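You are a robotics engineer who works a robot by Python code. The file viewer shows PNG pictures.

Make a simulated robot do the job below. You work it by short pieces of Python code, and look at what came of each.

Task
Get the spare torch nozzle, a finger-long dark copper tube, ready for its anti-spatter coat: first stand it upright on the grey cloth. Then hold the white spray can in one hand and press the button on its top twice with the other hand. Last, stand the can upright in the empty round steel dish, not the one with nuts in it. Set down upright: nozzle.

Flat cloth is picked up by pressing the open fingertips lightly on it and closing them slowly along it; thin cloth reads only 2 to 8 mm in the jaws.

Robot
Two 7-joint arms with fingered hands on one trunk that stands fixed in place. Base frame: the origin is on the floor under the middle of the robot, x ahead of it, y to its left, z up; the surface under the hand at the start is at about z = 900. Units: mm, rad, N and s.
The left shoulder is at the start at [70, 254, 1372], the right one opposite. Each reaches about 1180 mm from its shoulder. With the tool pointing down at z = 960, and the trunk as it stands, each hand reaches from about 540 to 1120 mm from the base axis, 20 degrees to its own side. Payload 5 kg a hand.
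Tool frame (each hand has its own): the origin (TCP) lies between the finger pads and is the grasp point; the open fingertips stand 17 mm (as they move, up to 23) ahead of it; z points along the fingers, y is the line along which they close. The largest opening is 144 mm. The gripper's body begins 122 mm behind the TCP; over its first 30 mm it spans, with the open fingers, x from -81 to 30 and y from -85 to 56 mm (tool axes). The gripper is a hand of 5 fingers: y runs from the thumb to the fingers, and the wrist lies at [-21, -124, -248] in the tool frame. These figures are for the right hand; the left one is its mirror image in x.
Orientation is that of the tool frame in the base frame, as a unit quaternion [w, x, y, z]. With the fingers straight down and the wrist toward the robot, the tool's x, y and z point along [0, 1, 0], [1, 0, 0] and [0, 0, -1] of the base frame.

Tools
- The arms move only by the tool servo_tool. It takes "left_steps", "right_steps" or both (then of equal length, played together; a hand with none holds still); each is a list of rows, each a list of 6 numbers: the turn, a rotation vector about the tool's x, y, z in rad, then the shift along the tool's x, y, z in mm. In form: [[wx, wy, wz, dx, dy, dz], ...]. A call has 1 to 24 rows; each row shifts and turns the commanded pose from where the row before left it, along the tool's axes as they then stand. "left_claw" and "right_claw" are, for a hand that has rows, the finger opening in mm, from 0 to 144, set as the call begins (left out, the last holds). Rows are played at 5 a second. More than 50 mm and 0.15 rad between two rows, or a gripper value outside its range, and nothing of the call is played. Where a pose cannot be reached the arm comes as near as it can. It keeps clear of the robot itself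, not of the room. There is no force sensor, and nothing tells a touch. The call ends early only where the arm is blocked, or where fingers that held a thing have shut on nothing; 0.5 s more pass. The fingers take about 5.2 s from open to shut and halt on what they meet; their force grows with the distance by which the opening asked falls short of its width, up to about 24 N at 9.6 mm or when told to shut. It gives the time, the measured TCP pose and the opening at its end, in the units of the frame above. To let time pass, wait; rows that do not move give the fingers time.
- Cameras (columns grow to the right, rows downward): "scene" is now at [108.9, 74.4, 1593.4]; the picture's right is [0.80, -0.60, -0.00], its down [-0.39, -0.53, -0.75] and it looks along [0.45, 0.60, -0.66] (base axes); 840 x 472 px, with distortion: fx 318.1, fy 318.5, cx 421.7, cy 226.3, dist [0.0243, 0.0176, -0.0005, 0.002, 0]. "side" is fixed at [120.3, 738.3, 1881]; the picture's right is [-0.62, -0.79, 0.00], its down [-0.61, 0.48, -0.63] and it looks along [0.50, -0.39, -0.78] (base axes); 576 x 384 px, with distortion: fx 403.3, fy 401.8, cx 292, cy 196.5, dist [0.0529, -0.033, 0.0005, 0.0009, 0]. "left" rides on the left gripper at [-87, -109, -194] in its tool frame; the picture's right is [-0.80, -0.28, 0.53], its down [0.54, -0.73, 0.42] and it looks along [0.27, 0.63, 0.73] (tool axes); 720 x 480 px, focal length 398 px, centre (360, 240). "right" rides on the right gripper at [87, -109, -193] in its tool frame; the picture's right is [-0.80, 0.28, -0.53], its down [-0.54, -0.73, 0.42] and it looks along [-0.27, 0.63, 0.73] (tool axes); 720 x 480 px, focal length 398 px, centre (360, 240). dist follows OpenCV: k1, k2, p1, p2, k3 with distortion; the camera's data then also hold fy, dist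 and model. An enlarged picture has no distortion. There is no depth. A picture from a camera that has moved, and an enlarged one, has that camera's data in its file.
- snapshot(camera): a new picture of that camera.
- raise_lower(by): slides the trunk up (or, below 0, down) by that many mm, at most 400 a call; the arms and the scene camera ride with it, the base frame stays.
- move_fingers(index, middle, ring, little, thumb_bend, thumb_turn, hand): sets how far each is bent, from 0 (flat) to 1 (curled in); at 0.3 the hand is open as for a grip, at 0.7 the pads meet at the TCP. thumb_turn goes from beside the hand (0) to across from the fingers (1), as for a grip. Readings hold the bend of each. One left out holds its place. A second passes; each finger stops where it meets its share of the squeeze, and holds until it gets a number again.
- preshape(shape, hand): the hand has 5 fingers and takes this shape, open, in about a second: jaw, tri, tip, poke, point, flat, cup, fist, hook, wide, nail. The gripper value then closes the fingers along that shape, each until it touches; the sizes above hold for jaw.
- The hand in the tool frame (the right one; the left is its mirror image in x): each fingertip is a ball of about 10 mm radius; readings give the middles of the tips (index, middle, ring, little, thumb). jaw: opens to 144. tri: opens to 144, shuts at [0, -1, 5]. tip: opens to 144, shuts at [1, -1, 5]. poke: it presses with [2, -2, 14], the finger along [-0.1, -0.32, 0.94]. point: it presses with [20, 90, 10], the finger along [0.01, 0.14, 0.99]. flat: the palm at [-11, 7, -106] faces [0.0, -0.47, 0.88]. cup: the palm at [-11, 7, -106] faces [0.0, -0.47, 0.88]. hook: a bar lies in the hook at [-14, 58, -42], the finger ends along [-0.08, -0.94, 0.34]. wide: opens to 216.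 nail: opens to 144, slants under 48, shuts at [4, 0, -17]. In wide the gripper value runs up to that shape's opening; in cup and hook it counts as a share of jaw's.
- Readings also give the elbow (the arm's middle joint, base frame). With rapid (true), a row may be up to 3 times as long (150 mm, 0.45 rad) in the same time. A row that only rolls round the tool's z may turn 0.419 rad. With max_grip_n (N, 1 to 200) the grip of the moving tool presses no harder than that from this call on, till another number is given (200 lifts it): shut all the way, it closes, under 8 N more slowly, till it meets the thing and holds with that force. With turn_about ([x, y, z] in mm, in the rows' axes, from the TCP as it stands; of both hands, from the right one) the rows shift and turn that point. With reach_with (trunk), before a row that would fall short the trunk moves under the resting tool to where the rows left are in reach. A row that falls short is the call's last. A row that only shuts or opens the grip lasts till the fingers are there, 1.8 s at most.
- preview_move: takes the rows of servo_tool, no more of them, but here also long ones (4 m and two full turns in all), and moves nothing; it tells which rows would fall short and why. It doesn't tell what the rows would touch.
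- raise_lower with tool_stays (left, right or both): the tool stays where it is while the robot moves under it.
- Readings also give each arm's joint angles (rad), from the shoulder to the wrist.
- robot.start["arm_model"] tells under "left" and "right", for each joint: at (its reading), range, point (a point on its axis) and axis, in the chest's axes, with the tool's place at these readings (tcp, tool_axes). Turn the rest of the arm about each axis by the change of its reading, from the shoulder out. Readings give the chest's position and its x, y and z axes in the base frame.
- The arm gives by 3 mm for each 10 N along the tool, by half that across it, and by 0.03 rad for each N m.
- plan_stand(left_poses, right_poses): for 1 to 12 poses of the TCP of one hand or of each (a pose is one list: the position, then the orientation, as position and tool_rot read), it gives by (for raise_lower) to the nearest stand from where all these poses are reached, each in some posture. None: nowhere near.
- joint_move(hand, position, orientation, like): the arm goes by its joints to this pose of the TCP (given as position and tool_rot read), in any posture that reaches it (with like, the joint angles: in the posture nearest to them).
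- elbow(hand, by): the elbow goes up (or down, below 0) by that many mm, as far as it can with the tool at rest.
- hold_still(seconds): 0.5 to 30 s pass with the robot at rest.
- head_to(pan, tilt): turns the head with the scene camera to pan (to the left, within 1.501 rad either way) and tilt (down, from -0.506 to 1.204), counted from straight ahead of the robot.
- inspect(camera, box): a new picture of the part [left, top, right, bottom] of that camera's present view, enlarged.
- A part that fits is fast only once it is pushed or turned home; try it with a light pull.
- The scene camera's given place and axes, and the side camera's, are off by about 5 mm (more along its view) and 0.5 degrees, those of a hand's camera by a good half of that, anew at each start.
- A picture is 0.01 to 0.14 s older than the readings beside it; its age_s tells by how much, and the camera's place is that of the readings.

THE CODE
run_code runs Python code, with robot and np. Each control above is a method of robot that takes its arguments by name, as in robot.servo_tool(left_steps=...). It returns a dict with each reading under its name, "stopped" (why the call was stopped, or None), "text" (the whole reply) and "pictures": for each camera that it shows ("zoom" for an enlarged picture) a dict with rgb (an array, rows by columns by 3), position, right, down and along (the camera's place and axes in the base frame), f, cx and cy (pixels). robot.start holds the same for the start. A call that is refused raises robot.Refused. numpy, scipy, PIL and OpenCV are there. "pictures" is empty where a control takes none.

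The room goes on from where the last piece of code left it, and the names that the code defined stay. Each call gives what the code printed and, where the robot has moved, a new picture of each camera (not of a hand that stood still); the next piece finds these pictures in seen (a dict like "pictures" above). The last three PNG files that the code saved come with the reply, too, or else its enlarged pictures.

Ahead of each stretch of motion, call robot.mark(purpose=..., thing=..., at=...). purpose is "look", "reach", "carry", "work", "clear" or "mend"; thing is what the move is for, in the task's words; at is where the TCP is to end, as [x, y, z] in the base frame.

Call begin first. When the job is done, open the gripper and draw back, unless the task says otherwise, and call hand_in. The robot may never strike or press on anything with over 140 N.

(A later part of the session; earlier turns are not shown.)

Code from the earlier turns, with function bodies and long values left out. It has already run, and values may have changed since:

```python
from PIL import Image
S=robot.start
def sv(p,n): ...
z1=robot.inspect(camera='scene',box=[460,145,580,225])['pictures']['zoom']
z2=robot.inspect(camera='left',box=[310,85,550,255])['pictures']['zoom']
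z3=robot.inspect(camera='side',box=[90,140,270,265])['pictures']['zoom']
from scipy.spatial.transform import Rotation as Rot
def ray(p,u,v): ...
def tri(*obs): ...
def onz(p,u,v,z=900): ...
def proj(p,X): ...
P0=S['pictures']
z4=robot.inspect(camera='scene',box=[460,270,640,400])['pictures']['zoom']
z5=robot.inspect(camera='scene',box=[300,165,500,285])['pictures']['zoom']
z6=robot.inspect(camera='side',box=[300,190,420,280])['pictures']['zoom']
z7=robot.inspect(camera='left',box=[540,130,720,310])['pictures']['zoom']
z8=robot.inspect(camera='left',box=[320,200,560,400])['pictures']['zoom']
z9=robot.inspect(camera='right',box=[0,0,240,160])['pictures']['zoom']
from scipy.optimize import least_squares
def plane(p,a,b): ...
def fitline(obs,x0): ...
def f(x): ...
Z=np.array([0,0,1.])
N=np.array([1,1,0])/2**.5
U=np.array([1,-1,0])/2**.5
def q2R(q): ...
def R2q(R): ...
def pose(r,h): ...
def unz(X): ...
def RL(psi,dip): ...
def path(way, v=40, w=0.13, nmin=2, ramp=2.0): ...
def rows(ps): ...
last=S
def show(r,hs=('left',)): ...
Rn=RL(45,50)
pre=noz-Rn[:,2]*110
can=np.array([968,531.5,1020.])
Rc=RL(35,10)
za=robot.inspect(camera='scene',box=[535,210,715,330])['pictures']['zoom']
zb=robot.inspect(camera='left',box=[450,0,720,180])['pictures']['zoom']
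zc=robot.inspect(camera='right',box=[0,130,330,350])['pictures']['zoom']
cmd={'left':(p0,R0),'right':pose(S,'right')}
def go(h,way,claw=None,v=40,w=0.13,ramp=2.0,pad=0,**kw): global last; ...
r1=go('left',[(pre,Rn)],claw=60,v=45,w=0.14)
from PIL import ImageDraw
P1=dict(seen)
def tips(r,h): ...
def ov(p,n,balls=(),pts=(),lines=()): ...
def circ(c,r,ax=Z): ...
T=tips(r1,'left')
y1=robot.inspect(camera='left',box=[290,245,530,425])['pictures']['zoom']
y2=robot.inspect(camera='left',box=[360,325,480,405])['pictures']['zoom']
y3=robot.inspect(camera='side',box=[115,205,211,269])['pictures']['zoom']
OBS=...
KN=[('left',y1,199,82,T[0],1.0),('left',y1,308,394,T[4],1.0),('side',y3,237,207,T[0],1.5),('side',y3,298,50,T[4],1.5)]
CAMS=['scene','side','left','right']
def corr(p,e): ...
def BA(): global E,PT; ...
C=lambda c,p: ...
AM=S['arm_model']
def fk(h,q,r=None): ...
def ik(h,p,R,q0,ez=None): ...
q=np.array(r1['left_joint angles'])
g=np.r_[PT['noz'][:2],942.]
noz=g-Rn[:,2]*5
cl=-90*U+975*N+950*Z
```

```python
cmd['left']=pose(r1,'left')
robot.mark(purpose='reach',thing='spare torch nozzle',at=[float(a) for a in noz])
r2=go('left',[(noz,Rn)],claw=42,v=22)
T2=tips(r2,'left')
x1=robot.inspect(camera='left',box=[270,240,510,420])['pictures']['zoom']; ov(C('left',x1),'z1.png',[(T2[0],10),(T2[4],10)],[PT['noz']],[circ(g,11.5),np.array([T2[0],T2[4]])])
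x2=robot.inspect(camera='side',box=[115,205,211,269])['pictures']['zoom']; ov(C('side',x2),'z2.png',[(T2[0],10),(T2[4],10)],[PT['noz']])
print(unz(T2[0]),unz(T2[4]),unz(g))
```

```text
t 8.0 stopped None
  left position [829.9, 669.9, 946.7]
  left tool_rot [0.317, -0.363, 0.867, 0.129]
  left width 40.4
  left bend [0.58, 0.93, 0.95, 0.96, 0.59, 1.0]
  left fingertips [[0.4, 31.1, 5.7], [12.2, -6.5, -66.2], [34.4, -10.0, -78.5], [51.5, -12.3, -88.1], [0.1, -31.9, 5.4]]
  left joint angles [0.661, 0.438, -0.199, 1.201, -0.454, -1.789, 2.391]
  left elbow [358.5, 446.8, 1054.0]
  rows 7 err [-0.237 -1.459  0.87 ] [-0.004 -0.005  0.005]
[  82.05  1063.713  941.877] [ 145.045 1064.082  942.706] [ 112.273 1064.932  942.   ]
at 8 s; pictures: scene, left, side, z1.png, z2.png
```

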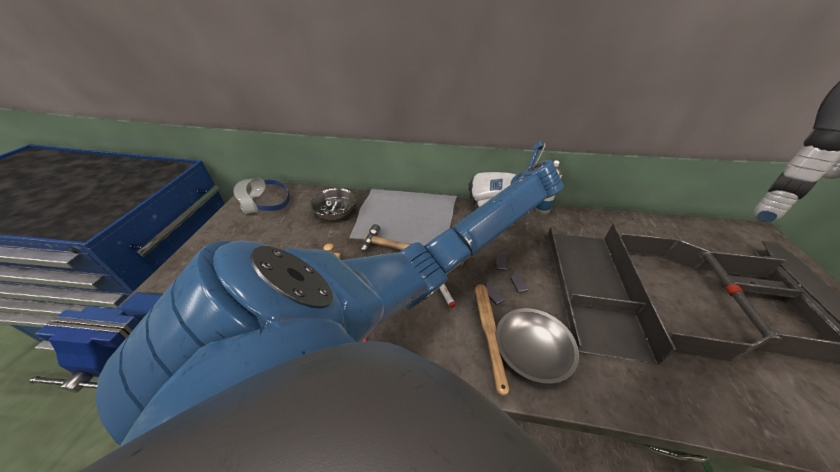

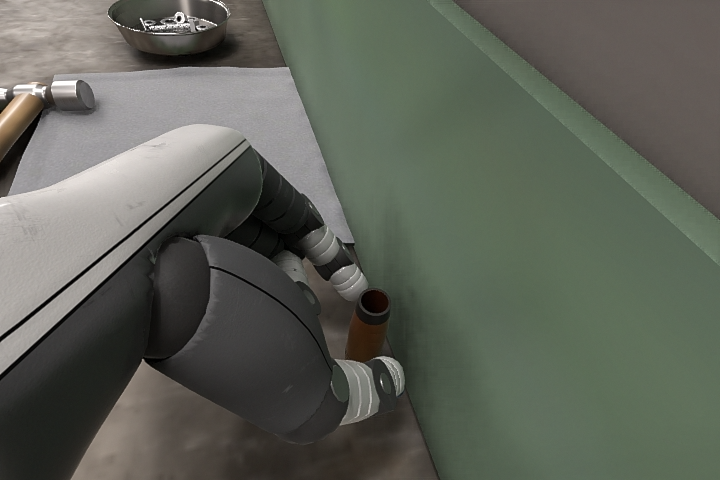

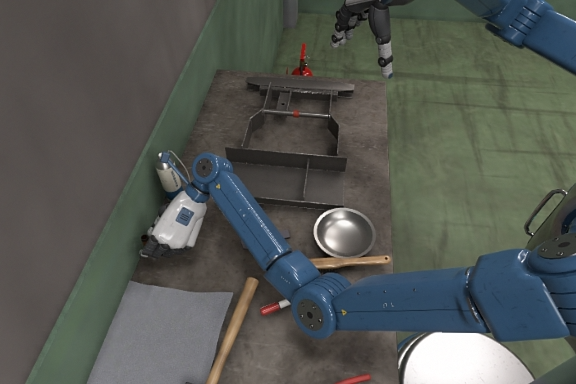

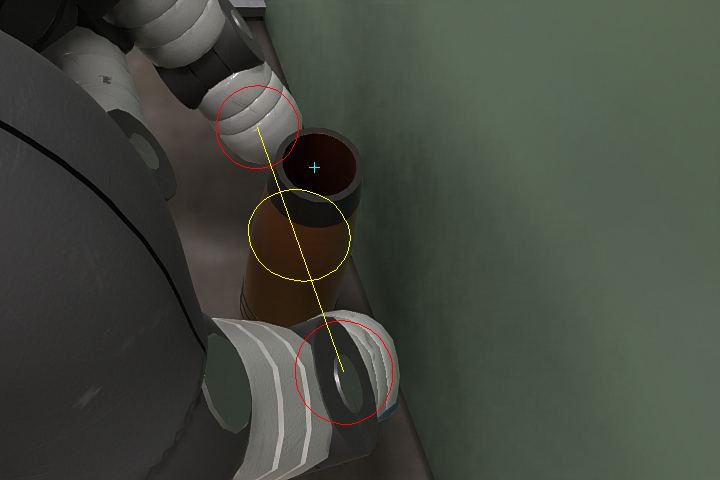

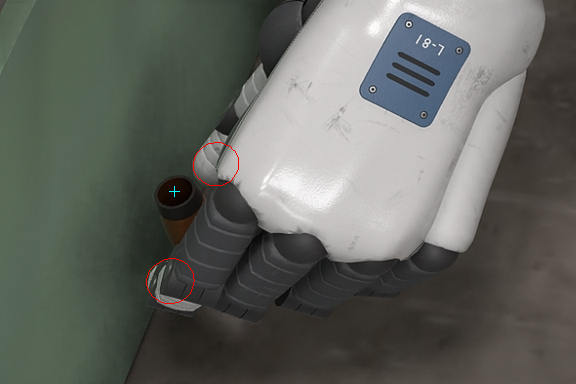

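```python
P2=dict(seen)
last=r3=robot.servo_tool(left_steps=[[0.]*6],left_claw=0,max_grip_n=10);show(r3)
T3=tips(r3,'left')
x3=robot.inspect(camera='left',box=[270,240,510,420])['pictures']['zoom']; ov(C('left',x3),'z1.png',[(T3[0],10),(T3[4],10)],[PT['noz']])
x4=robot.inspect(camera='side',box=[80,270,251,384])['pictures']['zoom']; ov(C('side',x4),'z2.png',[],[np.r_[cl[:2],904]])
x5=robot.inspect(camera='left',box=[0,30,360,270])['pictures']['zoom']; ov(C('left',x5),'z3.png',[],[np.r_[cl[:2],904],PT['c1'],PT['c3']])
```

```text
t 9.7 stopped None
  left position [830.1, 669.7, 946.6]
  left tool_rot [0.317, -0.362, 0.867, 0.128]
  left width 18.5
  left bend [0.64, 0.97, 0.98, 0.99, 0.65, 1.0]
  left fingertips [[0.1, 20.1, 5.6], [12.0, -4.9, -75.3], [35.1, -9.3, -83.9], [51.1, -9.7, -93.7], [0.2, -20.2, 4.1]]
  left joint angles [0.661, 0.438, -0.199, 1.201, -0.454, -1.789, 2.391]
  left elbow [358.5, 446.8, 1054.0]
at 10 s; pictures: scene, left, side, z1.png, z2.png, z3.png
```

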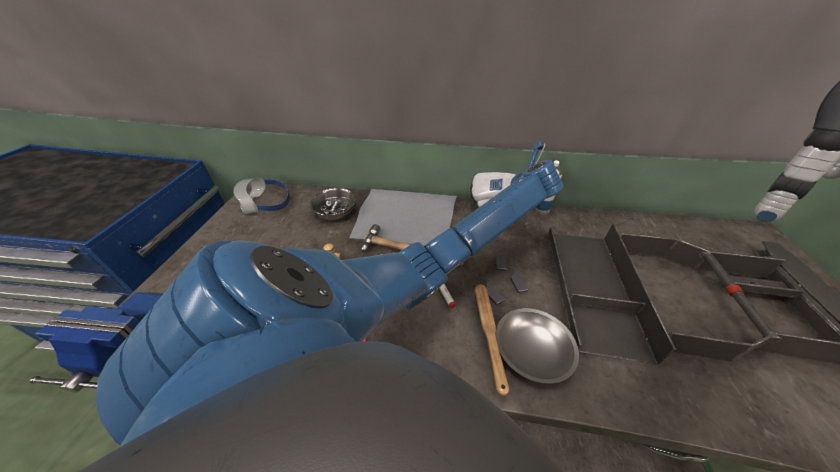

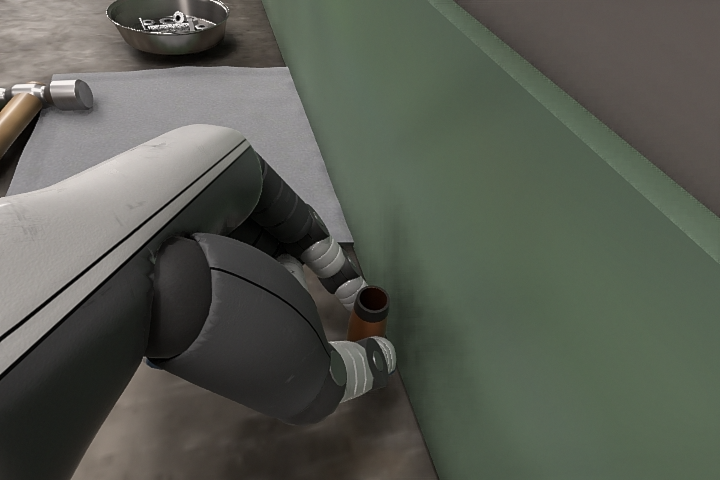

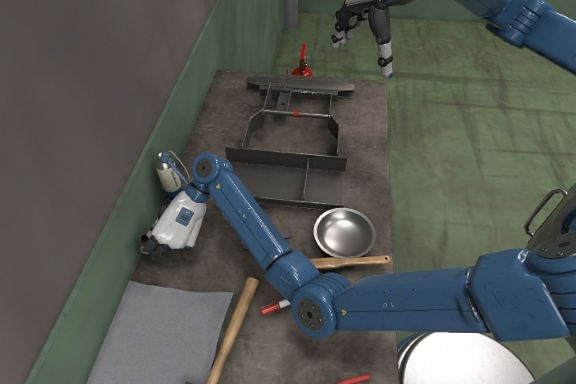

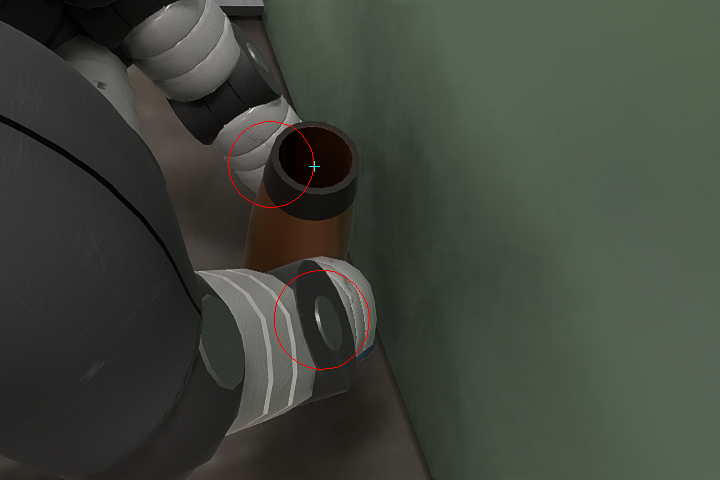

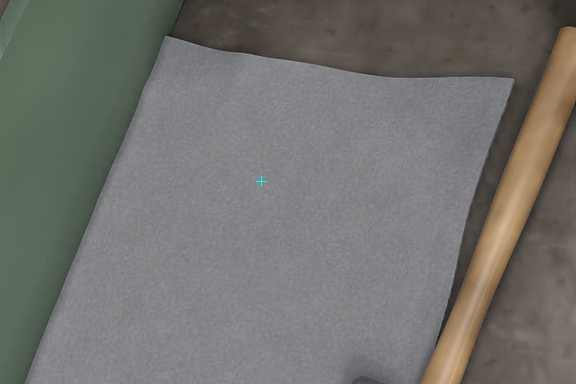

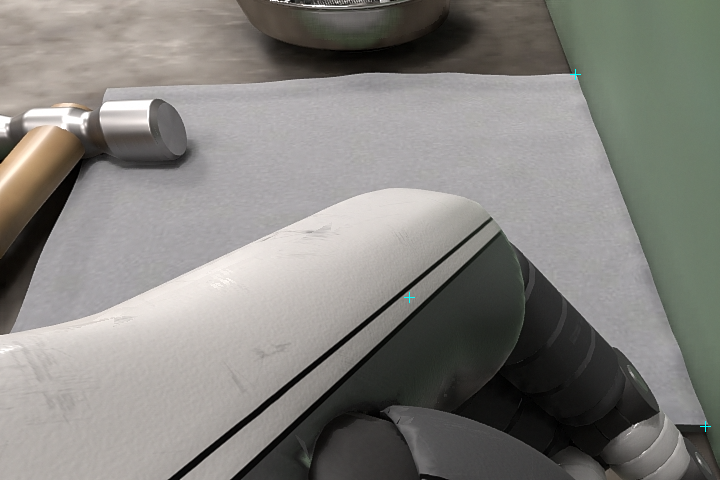

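```python
cl=-90*U+975*N+(noz[2]+3.5)*Z
robot.mark(purpose='carry',thing='spare torch nozzle',at=[float(a) for a in cl])
r4=go('left',[(noz+35*Z-8*N,Rn),((noz+cl)/2+55*Z,Rn),(cl+18*Z,Rn)],v=28)
T4=tips(r4,'left');pg,Rg=pose(r3,'left');p4,R4=pose(r4,'left')
topt=Rg.T@(PT['noz']-pg)
x6=robot.inspect(camera='left',box=[270,240,510,420])['pictures']['zoom']; ov(C('left',x6),'z1.png',[(T4[0],10),(T4[4],10)],[p4+R4@topt])
def zoom(c,X,w):
    p=robot.snapshot(camera=c)['pictures'][c];u,v=proj(C(c,p),X)[0];H,W=p['rgb'].shape[:2];h=w*H/W
    l=int(np.clip(u-w/2,0,W-w));t=int(np.clip(v-h/2,0,H-h))
    return robot.inspect(camera=c,box=[l,t,int(l+w),int(t+h)])['pictures']['zoom']
x7=zoom('side',p4,96);ov(C('side',x7),'z2.png',[],[p4+R4@topt,p4+R4@topt-70*Z])
x8=zoom('scene',p4,140);ov(C('scene',x8),'z3.png',[],[p4+R4@topt,p4+R4@topt-70*Z])
```

```text
t 12.6 stopped None
  left position [623.8, 751.3, 967.5]
  left tool_rot [0.318, -0.362, 0.867, 0.128]
  left width 17.0
  left bend [0.63, 1.0, 1.0, 1.0, 0.66, 1.0]
  left fingertips [[0.1, 20.1, 5.6], [11.6, -2.9, -83.4], [35.1, -7.1, -92.8], [53.1, -8.2, -101.5], [0.2, -18.5, 3.7]]
  left joint angles [0.178, 0.644, 0.089, 1.768, -0.307, -1.899, 2.292]
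  left elbow [169.9, 538.3, 1009.8]
  rows 12 err [-1.99  -1.769  0.17 ] [-0.005 -0.007  0.003]
at 13 s; pictures: scene, left, side, z1.png, z2.png, z3.png
```

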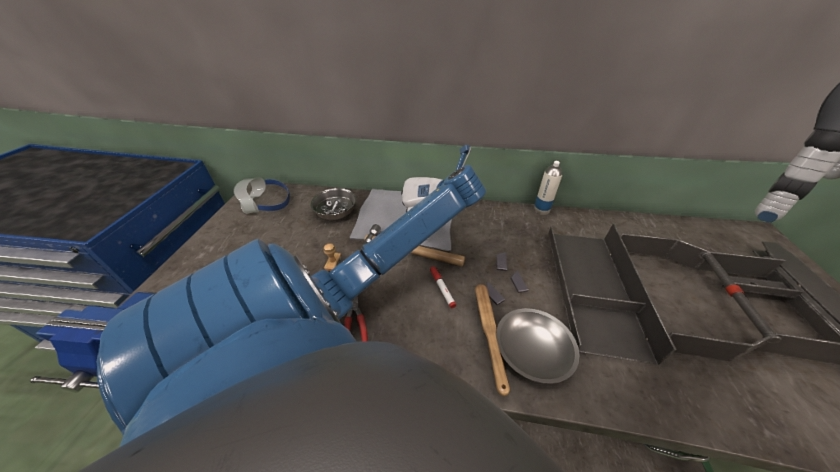

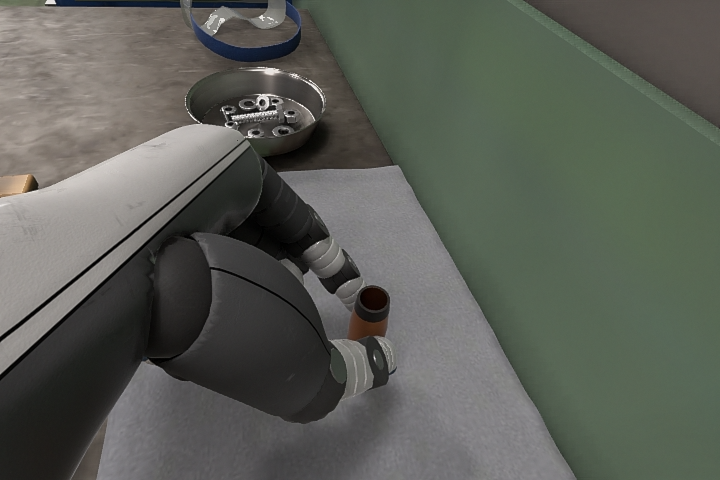

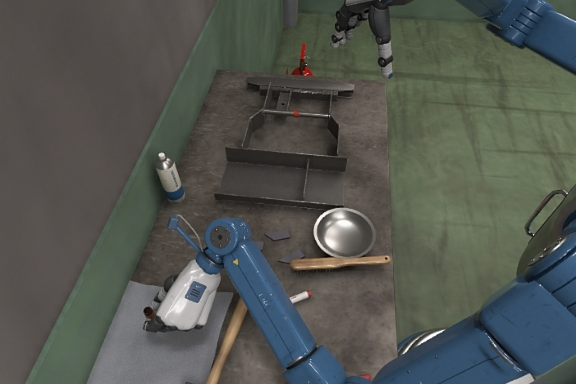

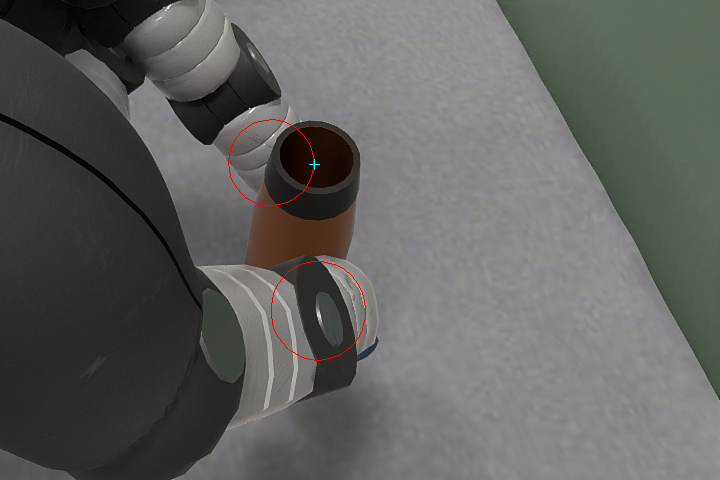

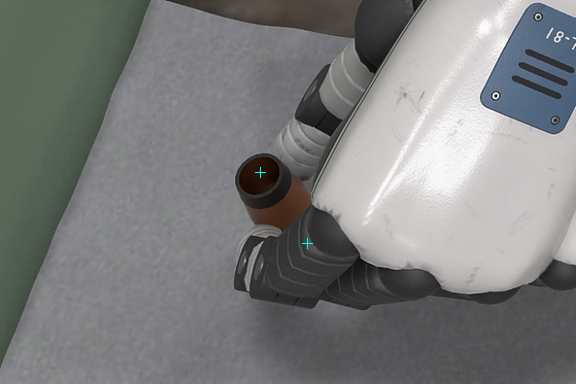

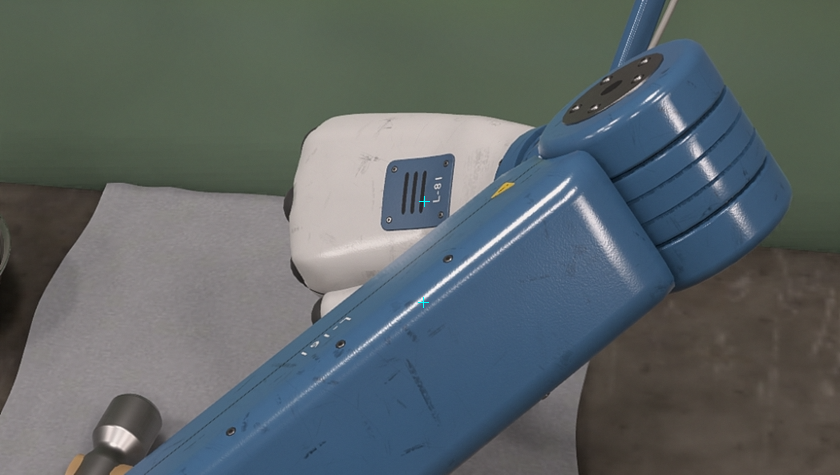

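```python
P4=dict(seen)
r5=go('left',[(cl-0.5*Z,Rn)],v=7)
p5,R5=pose(r5,'left');T5=tips(r5,'left')
x9=robot.inspect(camera='left',box=[270,240,510,420])['pictures']['zoom']; ov(C('left',x9),'z1.png',[(T5[0],10),(T5[4],10)],[p5+R5@topt])
xa=zoom('side',p5,96);ov(C('side',xa),'z2.png',[],[p5+R5@topt,p5+R5@topt-70*Z])
```

```text
t 14.1 stopped None
  left position [625.1, 752.0, 950.4]
  left tool_rot [0.318, -0.362, 0.867, 0.129]
  left width 17.1
  left bend [0.63, 1.0, 1.0, 1.0, 0.66, 1.0]
  left fingertips [[0.1, 20.1, 5.6], [11.6, -2.9, -83.4], [35.1, -7.1, -92.8], [53.1, -8.2, -101.5], [-0.2, -19.3, 4.5]]
  left joint angles [0.168, 0.639, 0.075, 1.744, -0.307, -1.874, 2.32]
  left elbow [167.1, 535.6, 1008.9]
  rows 5 err [-0.69  -1.069  1.57 ] [-0.003 -0.006  0.003]
at 14 s; pictures: scene, left, side, z1.png, z2.png
```

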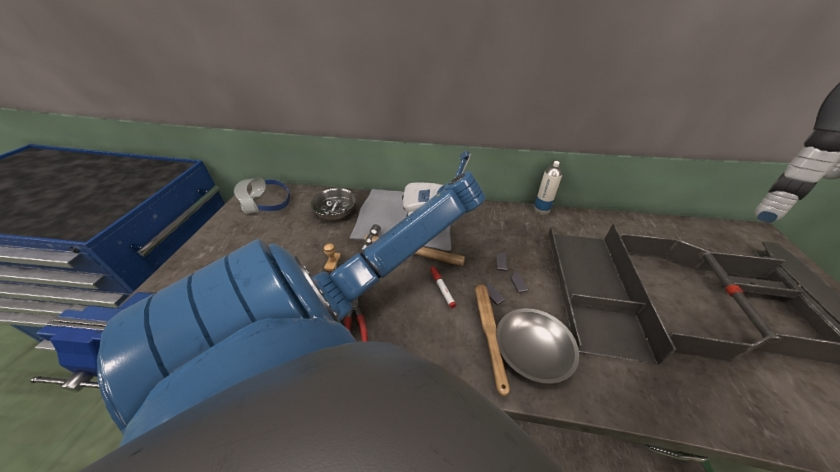

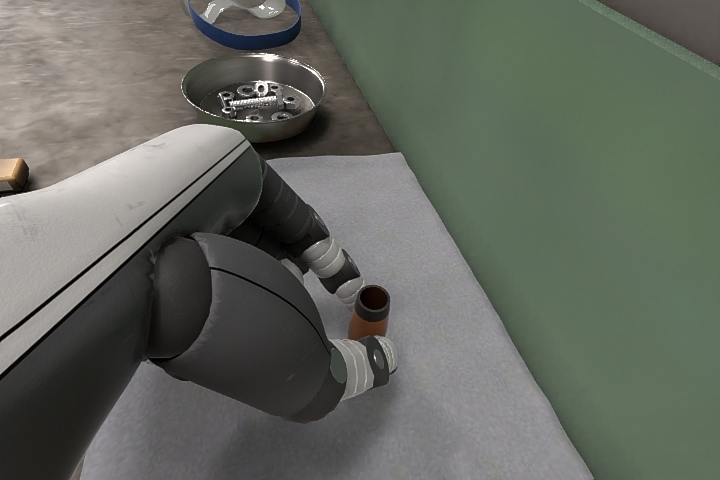

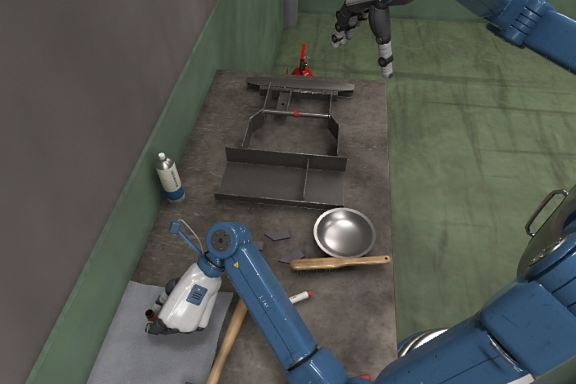

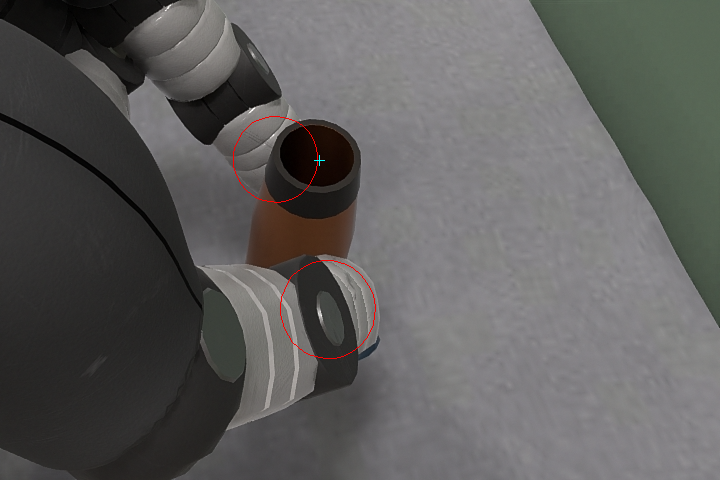

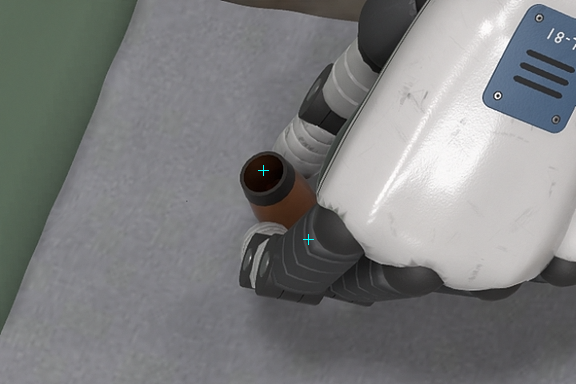

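```python
P5=dict(seen)
back=cl-Rn[:,2]*70
robot.mark(purpose='clear',thing='spare torch nozzle',at=[float(a) for a in back])
last=r6=robot.servo_tool(left_steps=[[0.]*6],left_claw=48);show(r6)
xb=robot.inspect(camera='left',box=[270,240,510,420])['pictures']['zoom']; sv(xb,'z1.png')
cb=np.r_[PT['but'][:2],900.]
ov(C('scene',z1),'z2.png',[],[PT['but']],[circ(cb+h*Z,26.5) for h in (0,120,148)]+[circ(PT['but'],7.5)])
xc=zoom('side',cb+95*Z,96);ov(C('side',xc),'z3.png',[],[PT['but']],[circ(cb+h*Z,26.5) for h in (0,120,148)]+[circ(PT['but'],7.5)])
```

```text
t 16.0 stopped None
  left position [625.2, 751.8, 948.5]
  left tool_rot [0.317, -0.362, 0.867, 0.128]
  left width 46.1
  left bend [0.55, 0.94, 0.95, 0.97, 0.57, 1.0]
  left fingertips [[-0.2, 35.1, 6.2], [12.6, -6.1, -68.8], [35.7, -11.0, -79.0], [52.0, -11.0, -88.2], [-0.3, -35.6, 4.6]]
  left joint angles [0.168, 0.639, 0.077, 1.744, -0.307, -1.874, 2.32]
  left elbow [167.1, 535.6, 1008.9]
at 16 s; pictures: scene, left, side, z1.png, z2.png, z3.png
```

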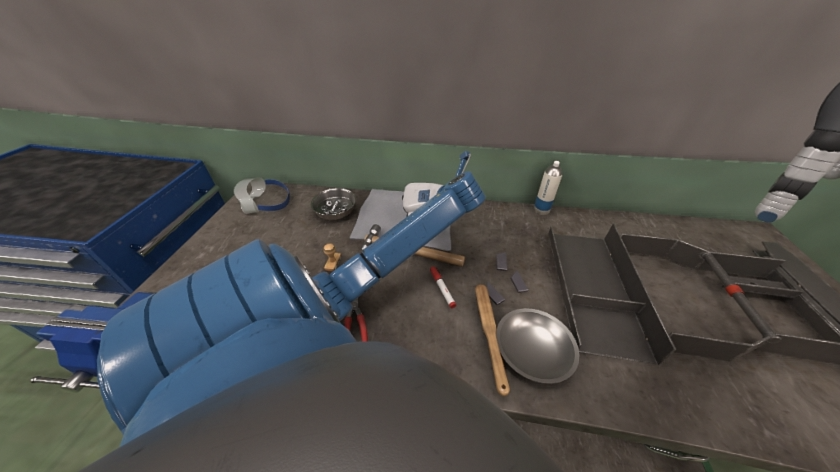

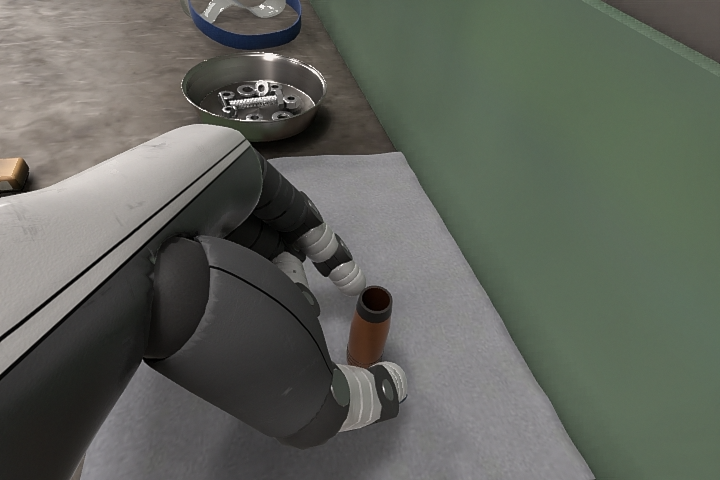

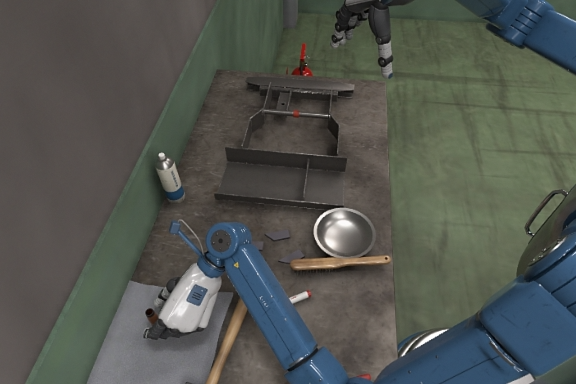

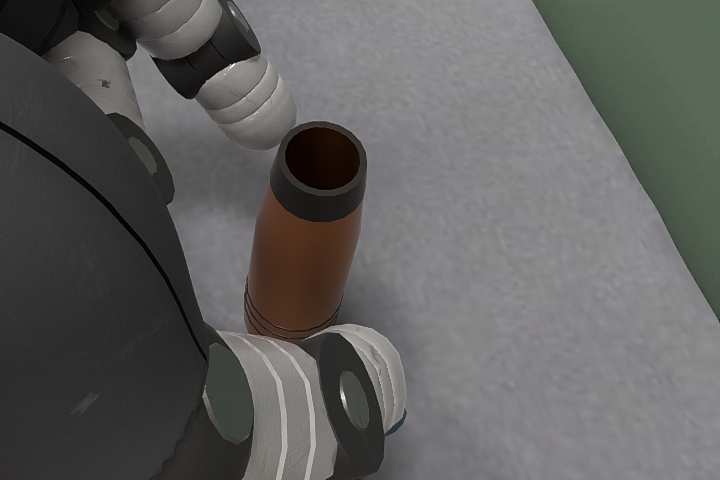

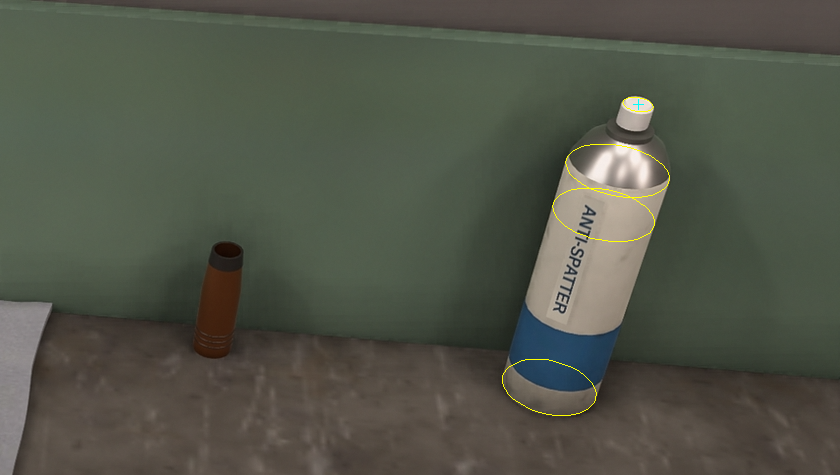

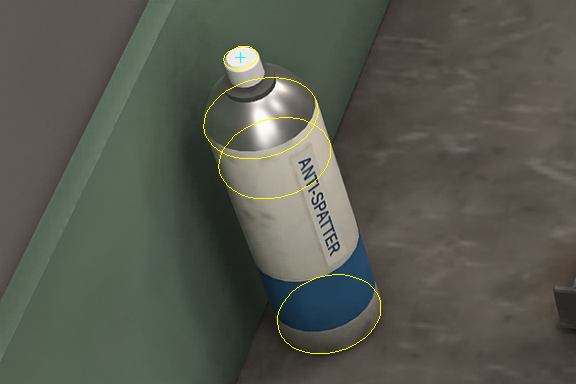

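```python
Rc=RL(35,15)
gc=np.r_[PT['but'][:2],1018.];can=gc-Rc[:,2]*3
precan=can-Rc[:,2]*105
r7=go('left',[(back,Rn)],v=25)
robot.mark(purpose='reach',thing='white spray can',at=[float(a) for a in can])
r7=go('left',[((back+precan)/2+25*Z-15*N,RL(40,32)),(precan,Rc)],claw=100,v=42)
last=r7=robot.preshape(shape='tri',hand='left');show(r7)
T7=tips(r7,'left')
w1=robot.snapshot(camera='left')['pictures']['left']
ov(C('left',w1),'z1.png',[(t,10) for t in T7[[0,1,4]]],[PT['but']],[circ(cb+h*Z,26) for h in (0,118,153)]+[circ(PT['but'],7.5)])
w2=zoom('left',PT['but']-25*Z,200);ov(C('left',w2),'z2.png',[],[PT['but']],[circ(cb+h*Z,26) for h in (153,)])
w3=zoom('scene',cl,140);sv(w3,'z3.png')
```

```text
t 17.5 stopped None
  left position [593.1, 720.2, 1002.6]
  left tool_rot [0.317, -0.362, 0.867, 0.128]
  left width 46.6
  left bend [0.55, 0.93, 0.95, 0.96, 0.57, 1.0]
  left fingertips [[-0.2, 35.1, 6.2], [12.4, -6.6, -67.4], [35.7, -11.0, -79.0], [52.2, -12.4, -88.1], [-0.3, -35.6, 4.6]]
  left joint angles [0.138, 0.637, 0.122, 1.925, -0.326, -2.016, 2.239]
  left elbow [156.2, 534.9, 1004.3]
  rows 5 err [-0.873 -1.052 -0.353] [-0.005 -0.005  0.003]
t 19.4 stopped stopped in row 4 (left hand): the arm was blocked; the commanded pose is now the measured one
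  left position [625.4, 685.7, 1027.6]
  left tool_rot [0.356, -0.346, 0.856, 0.142]
  left width 102.6
  left bend [0.42, 0.93, 0.95, 0.96, 0.42, 0.99]
  left fingertips [[-0.4, 57.7, 6.2], [11.1, -5.4, -65.9], [35.7, -11.0, -79.0], [52.2, -12.4, -88.1], [0.0, -60.7, 5.4]]
  left joint angles [0.209, 0.562, 0.061, 1.939, -0.469, -2.002, 2.22]
  left elbow [185.5, 507.6, 992.1]
  rows 12 err [-250.89   218.969  -18.352] [-0.335  0.401  0.152]
t 20.3 stopped None
  left position [624.9, 684.6, 1028.9]
  left tool_rot [0.356, -0.346, 0.857, 0.141]
  left width 132.7
  left bend [0.31, 0.33, 0.95, 0.96, 0.33, 0.97]
  left fingertips [[-11.9, 81.6, 3.6], [11.5, 76.5, 4.5], [35.7, -11.0, -79.0], [52.2, -12.4, -88.1], [0.5, -83.0, 2.7]]
  left joint angles [0.209, 0.562, 0.061, 1.939, -0.469, -2.002, 2.218]
  left elbow [187.5, 503.4, 992.1]
at 20 s; pictures: scene, left, side, z1.png, z2.png, z3.png
```

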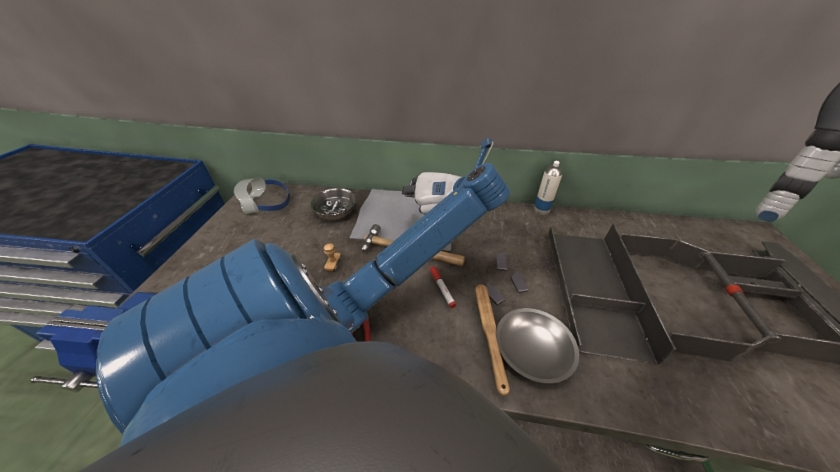

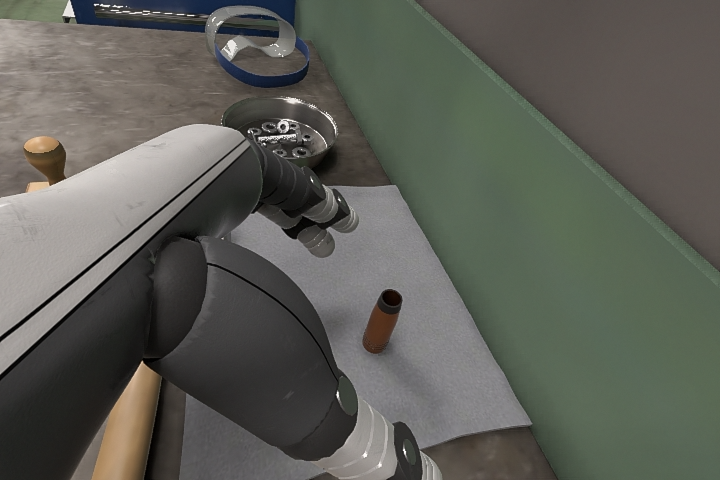

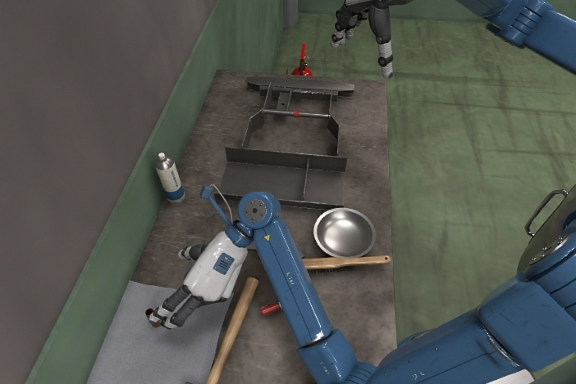

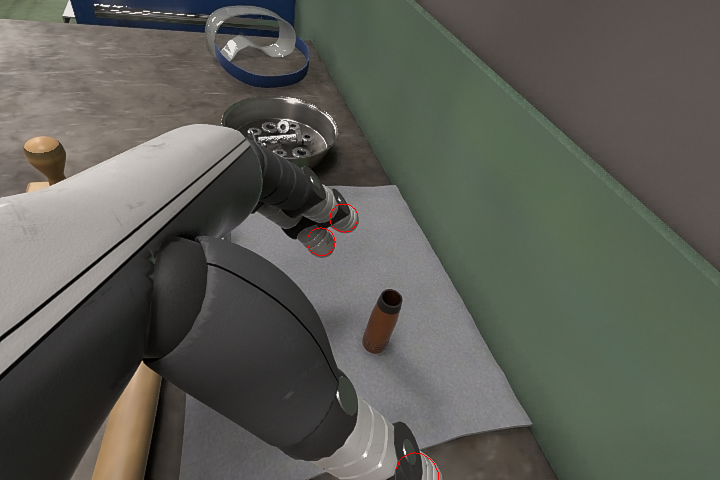

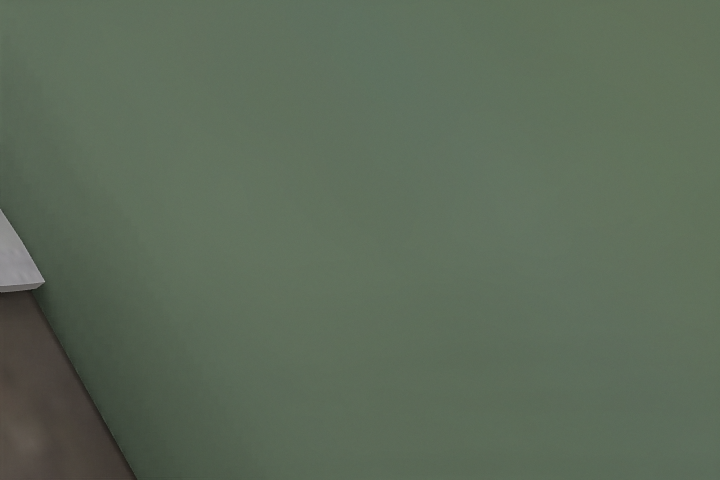

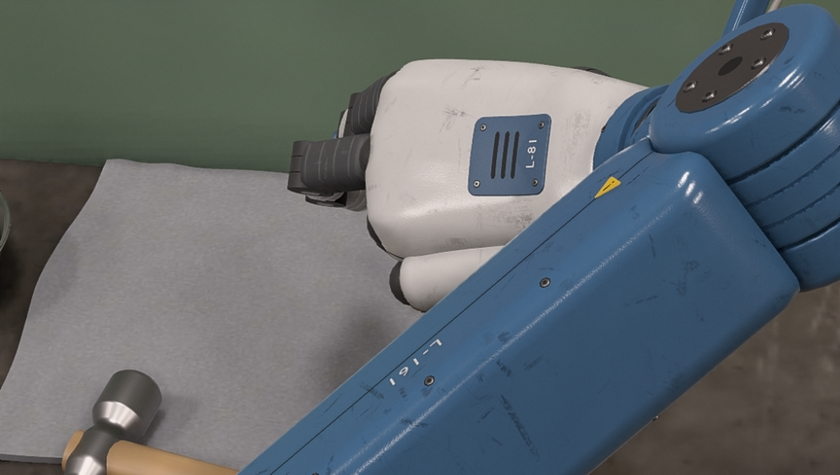

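```python
P7=dict(seen);cmd['left']=pose(r7,'left')
print(r7['text'])
v1=robot.inspect(camera='scene',box=[280,260,440,350])['pictures']['zoom'];sv(v1,'z1.png')
Image.fromarray(P0['scene']['rgb'][260:350,280:440]).resize((840,472),Image.BICUBIC).save('z2.png')
print('pliers',[onz(C('scene',P0['scene']),*a,905) for a in [(353,293),(347,330),(366,341)]])
def sim(h,ps,q,dz=0,verbose=True):
    global last
    keep=last;last=dict(keep);last['chest position']=list(np.array(keep['chest position'])+dz*Z);out=[]
    for p,R in ps:
        q,e,er=ik(h,p,R,q);out.append(np.r_[q,e,e@N,er])
    last=keep;out=np.array(out)
    if verbose: print(np.round(out[::max(1,len(out)//5)],2));print(np.round(out[-1],2),'min elbow z',out[:,9].min().round())
    return q
q7=np.array(r7['left_joint angles'])
spray=np.array([660,370,1090.]);Rs=RL(-20,15);dish=np.array([535,219,1025.]);Rd=RL(-50,15)
for dz in (0,70,120):
    print('== trunk',dz)
    q=sim('left',[cmd['left']],q7,dz)
    q=sim('left',path([cmd['left'],((cmd['left'][0]+precan)/2+50*Z,RL(38,32)),(precan,Rc),(can,Rc)]),q,dz)
    q=sim('left',path([(can,Rc),(can+70*Z-40*N,Rc),(spray,Rs),(dish+60*Z,Rd),(dish,Rd)]),q,dz)
```

```text
t: 20.3
left_position: [624.9, 684.6, 1028.9]
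left_tool_rot: [0.356, -0.346, 0.857, 0.141]
left_width: 132.7
left_shape: tri
left_bend: [0.31, 0.33, 0.95, 0.96, 0.33, 0.97]
left_fingertips: [[-11.9, 81.6, 3.6], [11.5, 76.5, 4.5], [35.7, -11.0, -79.0], [52.2, -12.4, -88.1], [0.5, -83.0, 2.7]]
left_joint angles: [0.209, 0.562, 0.061, 1.939, -0.469, -2.002, 2.218]
left_elbow: [187.5, 503.4, 992.1]
right_position: [690.6, 79.2, 1351.8]
right_tool_rot: [0.0, 0.707, 0.707, -0.001]
right_width: 143.8
right_shape: jaw
right_bend: [0.3, 0.3, 0.3, 0.3, 0.3, 0.97]
right_fingertips: [[9.2, 81.3, 4.4], [-15.3, 81.3, 6.1], [-39.0, 82.8, -0.3], [-60.3, 79.9, -26.0], [-0.3, -83.5, 3.0]]
right_joint angles: [1.539, 0.188, -1.007, 1.775, 0.925, -2.021, 1.237]
right_elbow: [536.8, -312.5, 1378.3]
trunk travel left (down, up): [-469.0, 471.0]
chest position: [6.9, 2.5, 1371.7]
chest axes: [[1.0, 0.0, -0.0052], [0.0, 1.0, -0.002], [0.0052, 0.002, 1.0]]
head pan, tilt: [0.934, 0.716]
pliers [array([270.01 , 598.349, 905.   ]), array([208.525, 510.347, 905.   ]), array([230.969, 458.592, 905.   ])]
== trunk 0
[[  0.21   0.56   0.06   1.92  -0.47  -1.99   2.22 188.83 502.97 993.48 489.18   0.  ]]
[  0.21   0.56   0.06   1.92  -0.47  -1.99   2.22 188.83 502.97 993.48 489.18   0.  ] min elbow z 993.0
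[[   0.21    0.56    0.06    1.92   -0.47   -1.99    2.22  188.83  502.97  993.48  489.18    0.  ]
 [   0.32    0.53   -0.06    1.9    -0.55   -1.99    2.25  232.28  487.16  999.43  508.72    0.  ]
 [   0.45    0.44   -0.23    1.79   -0.69   -1.9     2.36  287.84  445.25 1003.6   518.37    0.  ]
 [   0.53    0.32   -0.39    1.56   -0.85   -1.79    2.6   326.32  386.42 1002.17  503.98    0.  ]
 [   0.69    0.26   -0.43    1.15   -0.9    -1.58    2.84  384.53  356.65 1039.2   524.1     0.  ]]
[   0.74    0.26   -0.43    1.02   -0.89   -1.5     2.88  402.94  357.29 1057.76  537.56    0.  ] min elbow z 993.0
[[   0.74    0.26   -0.43    1.02   -0.89   -1.5     2.88  402.94  357.29 1057.76  537.56    0.  ]
 [   0.62    0.33   -0.42    1.44   -0.83   -1.6     2.66  355.45  392.09 1026.31  528.59    0.  ]
 [   0.19    0.63   -0.37    2.09   -0.56   -1.41    2.56  176.74  519.74 1001.47  492.49    0.  ]
 [  -0.23    0.94   -0.25    2.42   -0.44   -1.08    2.68   38.62  626.73 1091.19  470.47    0.  ]
 [  -0.28    1.17   -0.49    2.51   -0.69   -0.86    2.95   46.72  677.58 1175.32  512.16   17.12]]
[  -0.32    1.14   -0.52    2.44   -0.79   -0.77    2.98   33.12  669.58 1160.86  496.88    0.  ] min elbow z 995.0
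== trunk 70
[[   0.15    0.52    0.05    1.84   -0.48   -1.88    2.32  164.79  486.33 1046.49  460.41    0.  ]]
[   0.15    0.52    0.05    1.84   -0.48   -1.88    2.32  164.79  486.33 1046.49  460.41    0.  ] min elbow z 1046.0
[[   0.15    0.52    0.05    1.84   -0.48   -1.88    2.32  164.79  486.33 1046.49  460.41    0.  ]
 [   0.25    0.49   -0.06    1.83   -0.57   -1.89    2.34  205.56  470.62 1049.3   478.13    0.  ]
 [   0.38    0.41   -0.23    1.71   -0.71   -1.81    2.46  262.34  429.82 1052.34  489.44    0.  ]
 [   0.48    0.28   -0.38    1.46   -0.89   -1.7     2.71  307.82  370.49 1054.84  479.64    0.  ]
 [   0.67    0.21   -0.42    1.01   -0.94   -1.5     2.96  380.3   338.11 1100.07  507.99    0.  ]]
[   0.73    0.19   -0.36    0.85   -1.     -1.4     3.    402.4   327.24 1118.73  515.93    0.  ] min elbow z 1046.0
[[   0.73    0.19   -0.36    0.85   -1.     -1.4     3.    402.4   327.22 1118.72  515.92    0.  ]
 [   0.55    0.26   -0.35    1.34   -0.93   -1.48    2.74  336.92  360.34 1071.11  493.04    0.  ]
 [   0.1     0.55   -0.33    1.99   -0.68   -1.27    2.61  145.16  486.14 1042.23  446.4     0.  ]
 [  -0.3     0.84   -0.27    2.31   -0.6    -0.95    2.73    9.24  594.01 1126.55  426.56    0.  ]
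 [  -0.45    0.93   -0.34    2.43   -0.71   -0.7     2.76  -26.66  620.51 1168.11  419.91    0.  ]]
[  -0.48    0.85   -0.34    2.29   -0.84   -0.52    2.84  -47.52  597.35 1147.01  388.79    0.  ] min elbow z 1036.0
== trunk 120
[[   0.11    0.49    0.04    1.78   -0.49   -1.81    2.39  152.18  475.35 1087.46  443.73    0.  ]]
[   0.11    0.49    0.04    1.78   -0.49   -1.81    2.39  152.18  475.35 1087.46  443.73    0.  ] min elbow z 1087.0
[[   0.11    0.49    0.04    1.78   -0.49   -1.81    2.39  152.18  475.35 1087.46  443.73    0.  ]
 [   0.21    0.46   -0.06    1.77   -0.58   -1.81    2.41  190.61  459.33 1088.5   459.58    0.  ]
 [   0.34    0.38   -0.22    1.65   -0.73   -1.75    2.53  248.01  418.81 1090.88  471.52    0.  ]
 [   0.45    0.26   -0.37    1.37   -0.91   -1.65    2.79  299.12  358.72 1096.3   465.16    0.  ]
 [   0.64    0.05   -0.1     0.87   -1.27   -1.31    3.    376.5   271.36 1136.69  458.11    0.01]]
[   0.71   -0.05    0.24    0.75   -1.57   -1.12    3.    402.08  238.2  1160.14  452.75    9.11] min elbow z 1087.0
[[   0.71   -0.05    0.24    0.75   -1.57   -1.12    3.    402.08  238.2  1160.14  452.75    9.11]
 [   0.51   -0.14    0.22    1.25   -1.47   -1.05    2.68  325.51  194.68 1102.33  367.83    0.  ]
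 [   0.     -0.02    0.11    1.9    -0.86   -0.78    2.21  107.64  248.21 1024.44  251.63    0.  ]
 [  -0.39    0.32    0.03    2.21   -0.43   -0.59    2.15  -65.79  399.2  1068.    235.76    0.  ]
 [  -0.58    0.5    -0.1     2.33   -0.36   -0.38    2.14 -124.82  473.25 1127.37  246.38    0.  ]]
[  -0.57    0.48   -0.11    2.18   -0.38   -0.21    2.14 -125.61  464.14 1122.42  239.38    0.  ] min elbow z 1024.0
at 20 s; pictures: z1.png, z2.png
```

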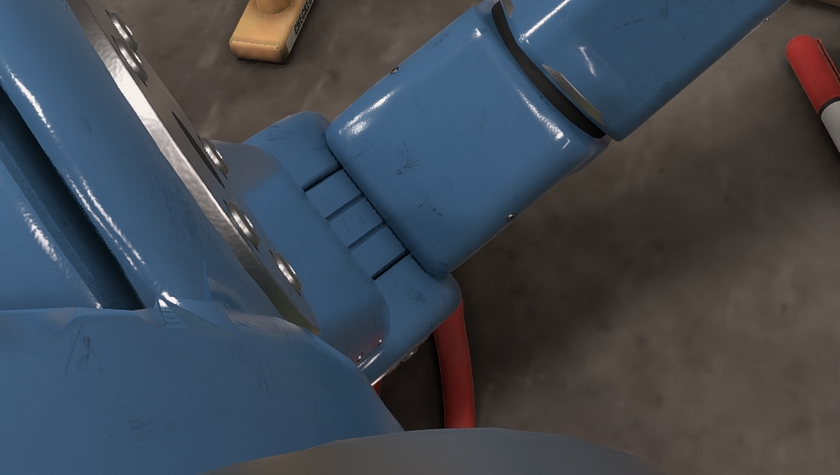

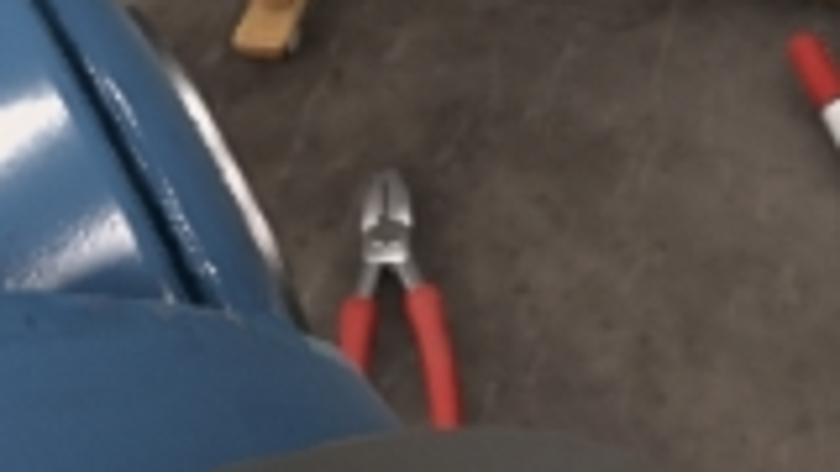

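```python
_go=go
def go(h,way,**kw):
    r=_go(h,way,**kw)
    if r['stopped']:
        cmd[h]=pose(r,h);raise RuntimeError(r['stopped'])
    return r
Rc=RL(35,18);can=gc-Rc[:,2]*3;precan=can-Rc[:,2]*100
robot.mark(purpose='mend',thing='white spray can',at=[float(a) for a in cmd['left'][0]+75*Z])
last=r8=robot.raise_lower(by=75);show(r8)
assert not r8['stopped']
cmd['left']=pose(r8,'left');cmd['right']=pose(r8,'right')
way=[((cmd['left'][0]+precan)/2+5*Z+10*N,RL(37,31)),(precan,Rc)]
sim('left',path([cmd['left']]+way),np.array(r8['left_joint angles']))
pv=robot.preview_move(left_steps=rows(path([cmd['left']]+way,v=36)))['text'];print(pv)
if pv.startswith('every row'):
    robot.mark(purpose='reach',thing='white spray can',at=[float(a) for a in can])
    r9=go('left',way,claw=90,v=36)
    T9=tips(r9,'left')
    w1=robot.snapshot(camera='left')['pictures']['left']
    ov(C('left',w1),'z1.png',[(t,10) for t in T9[[0,1,4]]],[PT['but']],[circ(cb+h*Z,26) for h in (0,118,153)]+[circ(PT['but'],7.5)])
    w2=zoom('left',PT['but']-25*Z,200);ov(C('left',w2),'z2.png',[],[PT['but']],[circ(cb+h*Z,26) for h in (153,)])
    w3=zoom('scene',cl,140);sv(w3,'z3.png')
```

```text
t 21.9 stopped None
  left position [626.7, 684.2, 1102.9]
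  left tool_rot [0.355, -0.345, 0.858, 0.141]
  left width 142.3
  left bend [0.3, 0.3, 0.95, 0.96, 0.31, 0.97]
  left fingertips [[-11.9, 81.6, 3.6], [12.2, 81.6, 6.4], [35.7, -11.0, -79.0], [52.2, -12.4, -88.1], [0.5, -83.0, 2.7]]
  left joint angles [0.209, 0.562, 0.061, 1.937, -0.469, -2.002, 2.218]
  left elbow [189.7, 506.2, 1066.0]
[[   0.22    0.56    0.06    1.92   -0.47   -1.99    2.22  190.79  503.59 1067.47  491.      0.  ]
 [   0.25    0.53   -0.01    1.88   -0.51   -1.95    2.27  205.61  490.73 1064.12  492.39    0.  ]
 [   0.31    0.47   -0.12    1.79   -0.61   -1.85    2.37  234.16  463.11 1058.99  493.04    0.  ]
 [   0.38    0.41   -0.23    1.67   -0.71   -1.76    2.49  264.35  431.92 1057.13  492.34    0.  ]
 [   0.46    0.33   -0.33    1.5    -0.82   -1.69    2.64  300.97  392.98 1060.98  490.69    0.  ]
 [   0.54    0.25   -0.4     1.33   -0.9    -1.64    2.78  332.59  357.51 1069.9   487.98    0.  ]]
[   0.55    0.24   -0.41    1.29   -0.92   -1.63    2.81  339.16  349.95 1072.49  487.28    0.  ] min elbow z 1057.0
every row is in reach
left fingertips at the last pose, as now bent (base frame): [[840.0, 543.0, 1060.0], [836.0, 540.0, 1037.0], [817.0, 414.0, 1041.0], [807.0, 404.0, 1027.0], [931.0, 405.0, 1049.0]]
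t 24.8 stopped None
  left position [880.7, 472.1, 1051.1]
  left tool_rot [0.562, -0.246, 0.769, 0.18]
  left width 91.6
  left bend [0.45, 0.45, 0.95, 0.96, 0.44, 0.99]
  left fingertips [[-11.4, 54.9, 6.3], [11.6, 54.8, 5.9], [35.7, -11.0, -79.0], [52.2, -12.4, -88.1], [-0.1, -55.6, 5.2]]
  left joint angles [0.51, 0.134, -0.248, 1.307, -1.077, -1.546, 2.738]
  left elbow [329.6, 308.3, 1053.6]
  rows 12 err [-0.801  1.72   1.271] [ 0.004 -0.004  0.009]
at 25 s; pictures: scene, right, left, side, z1.png, z2.png, z3.png
```

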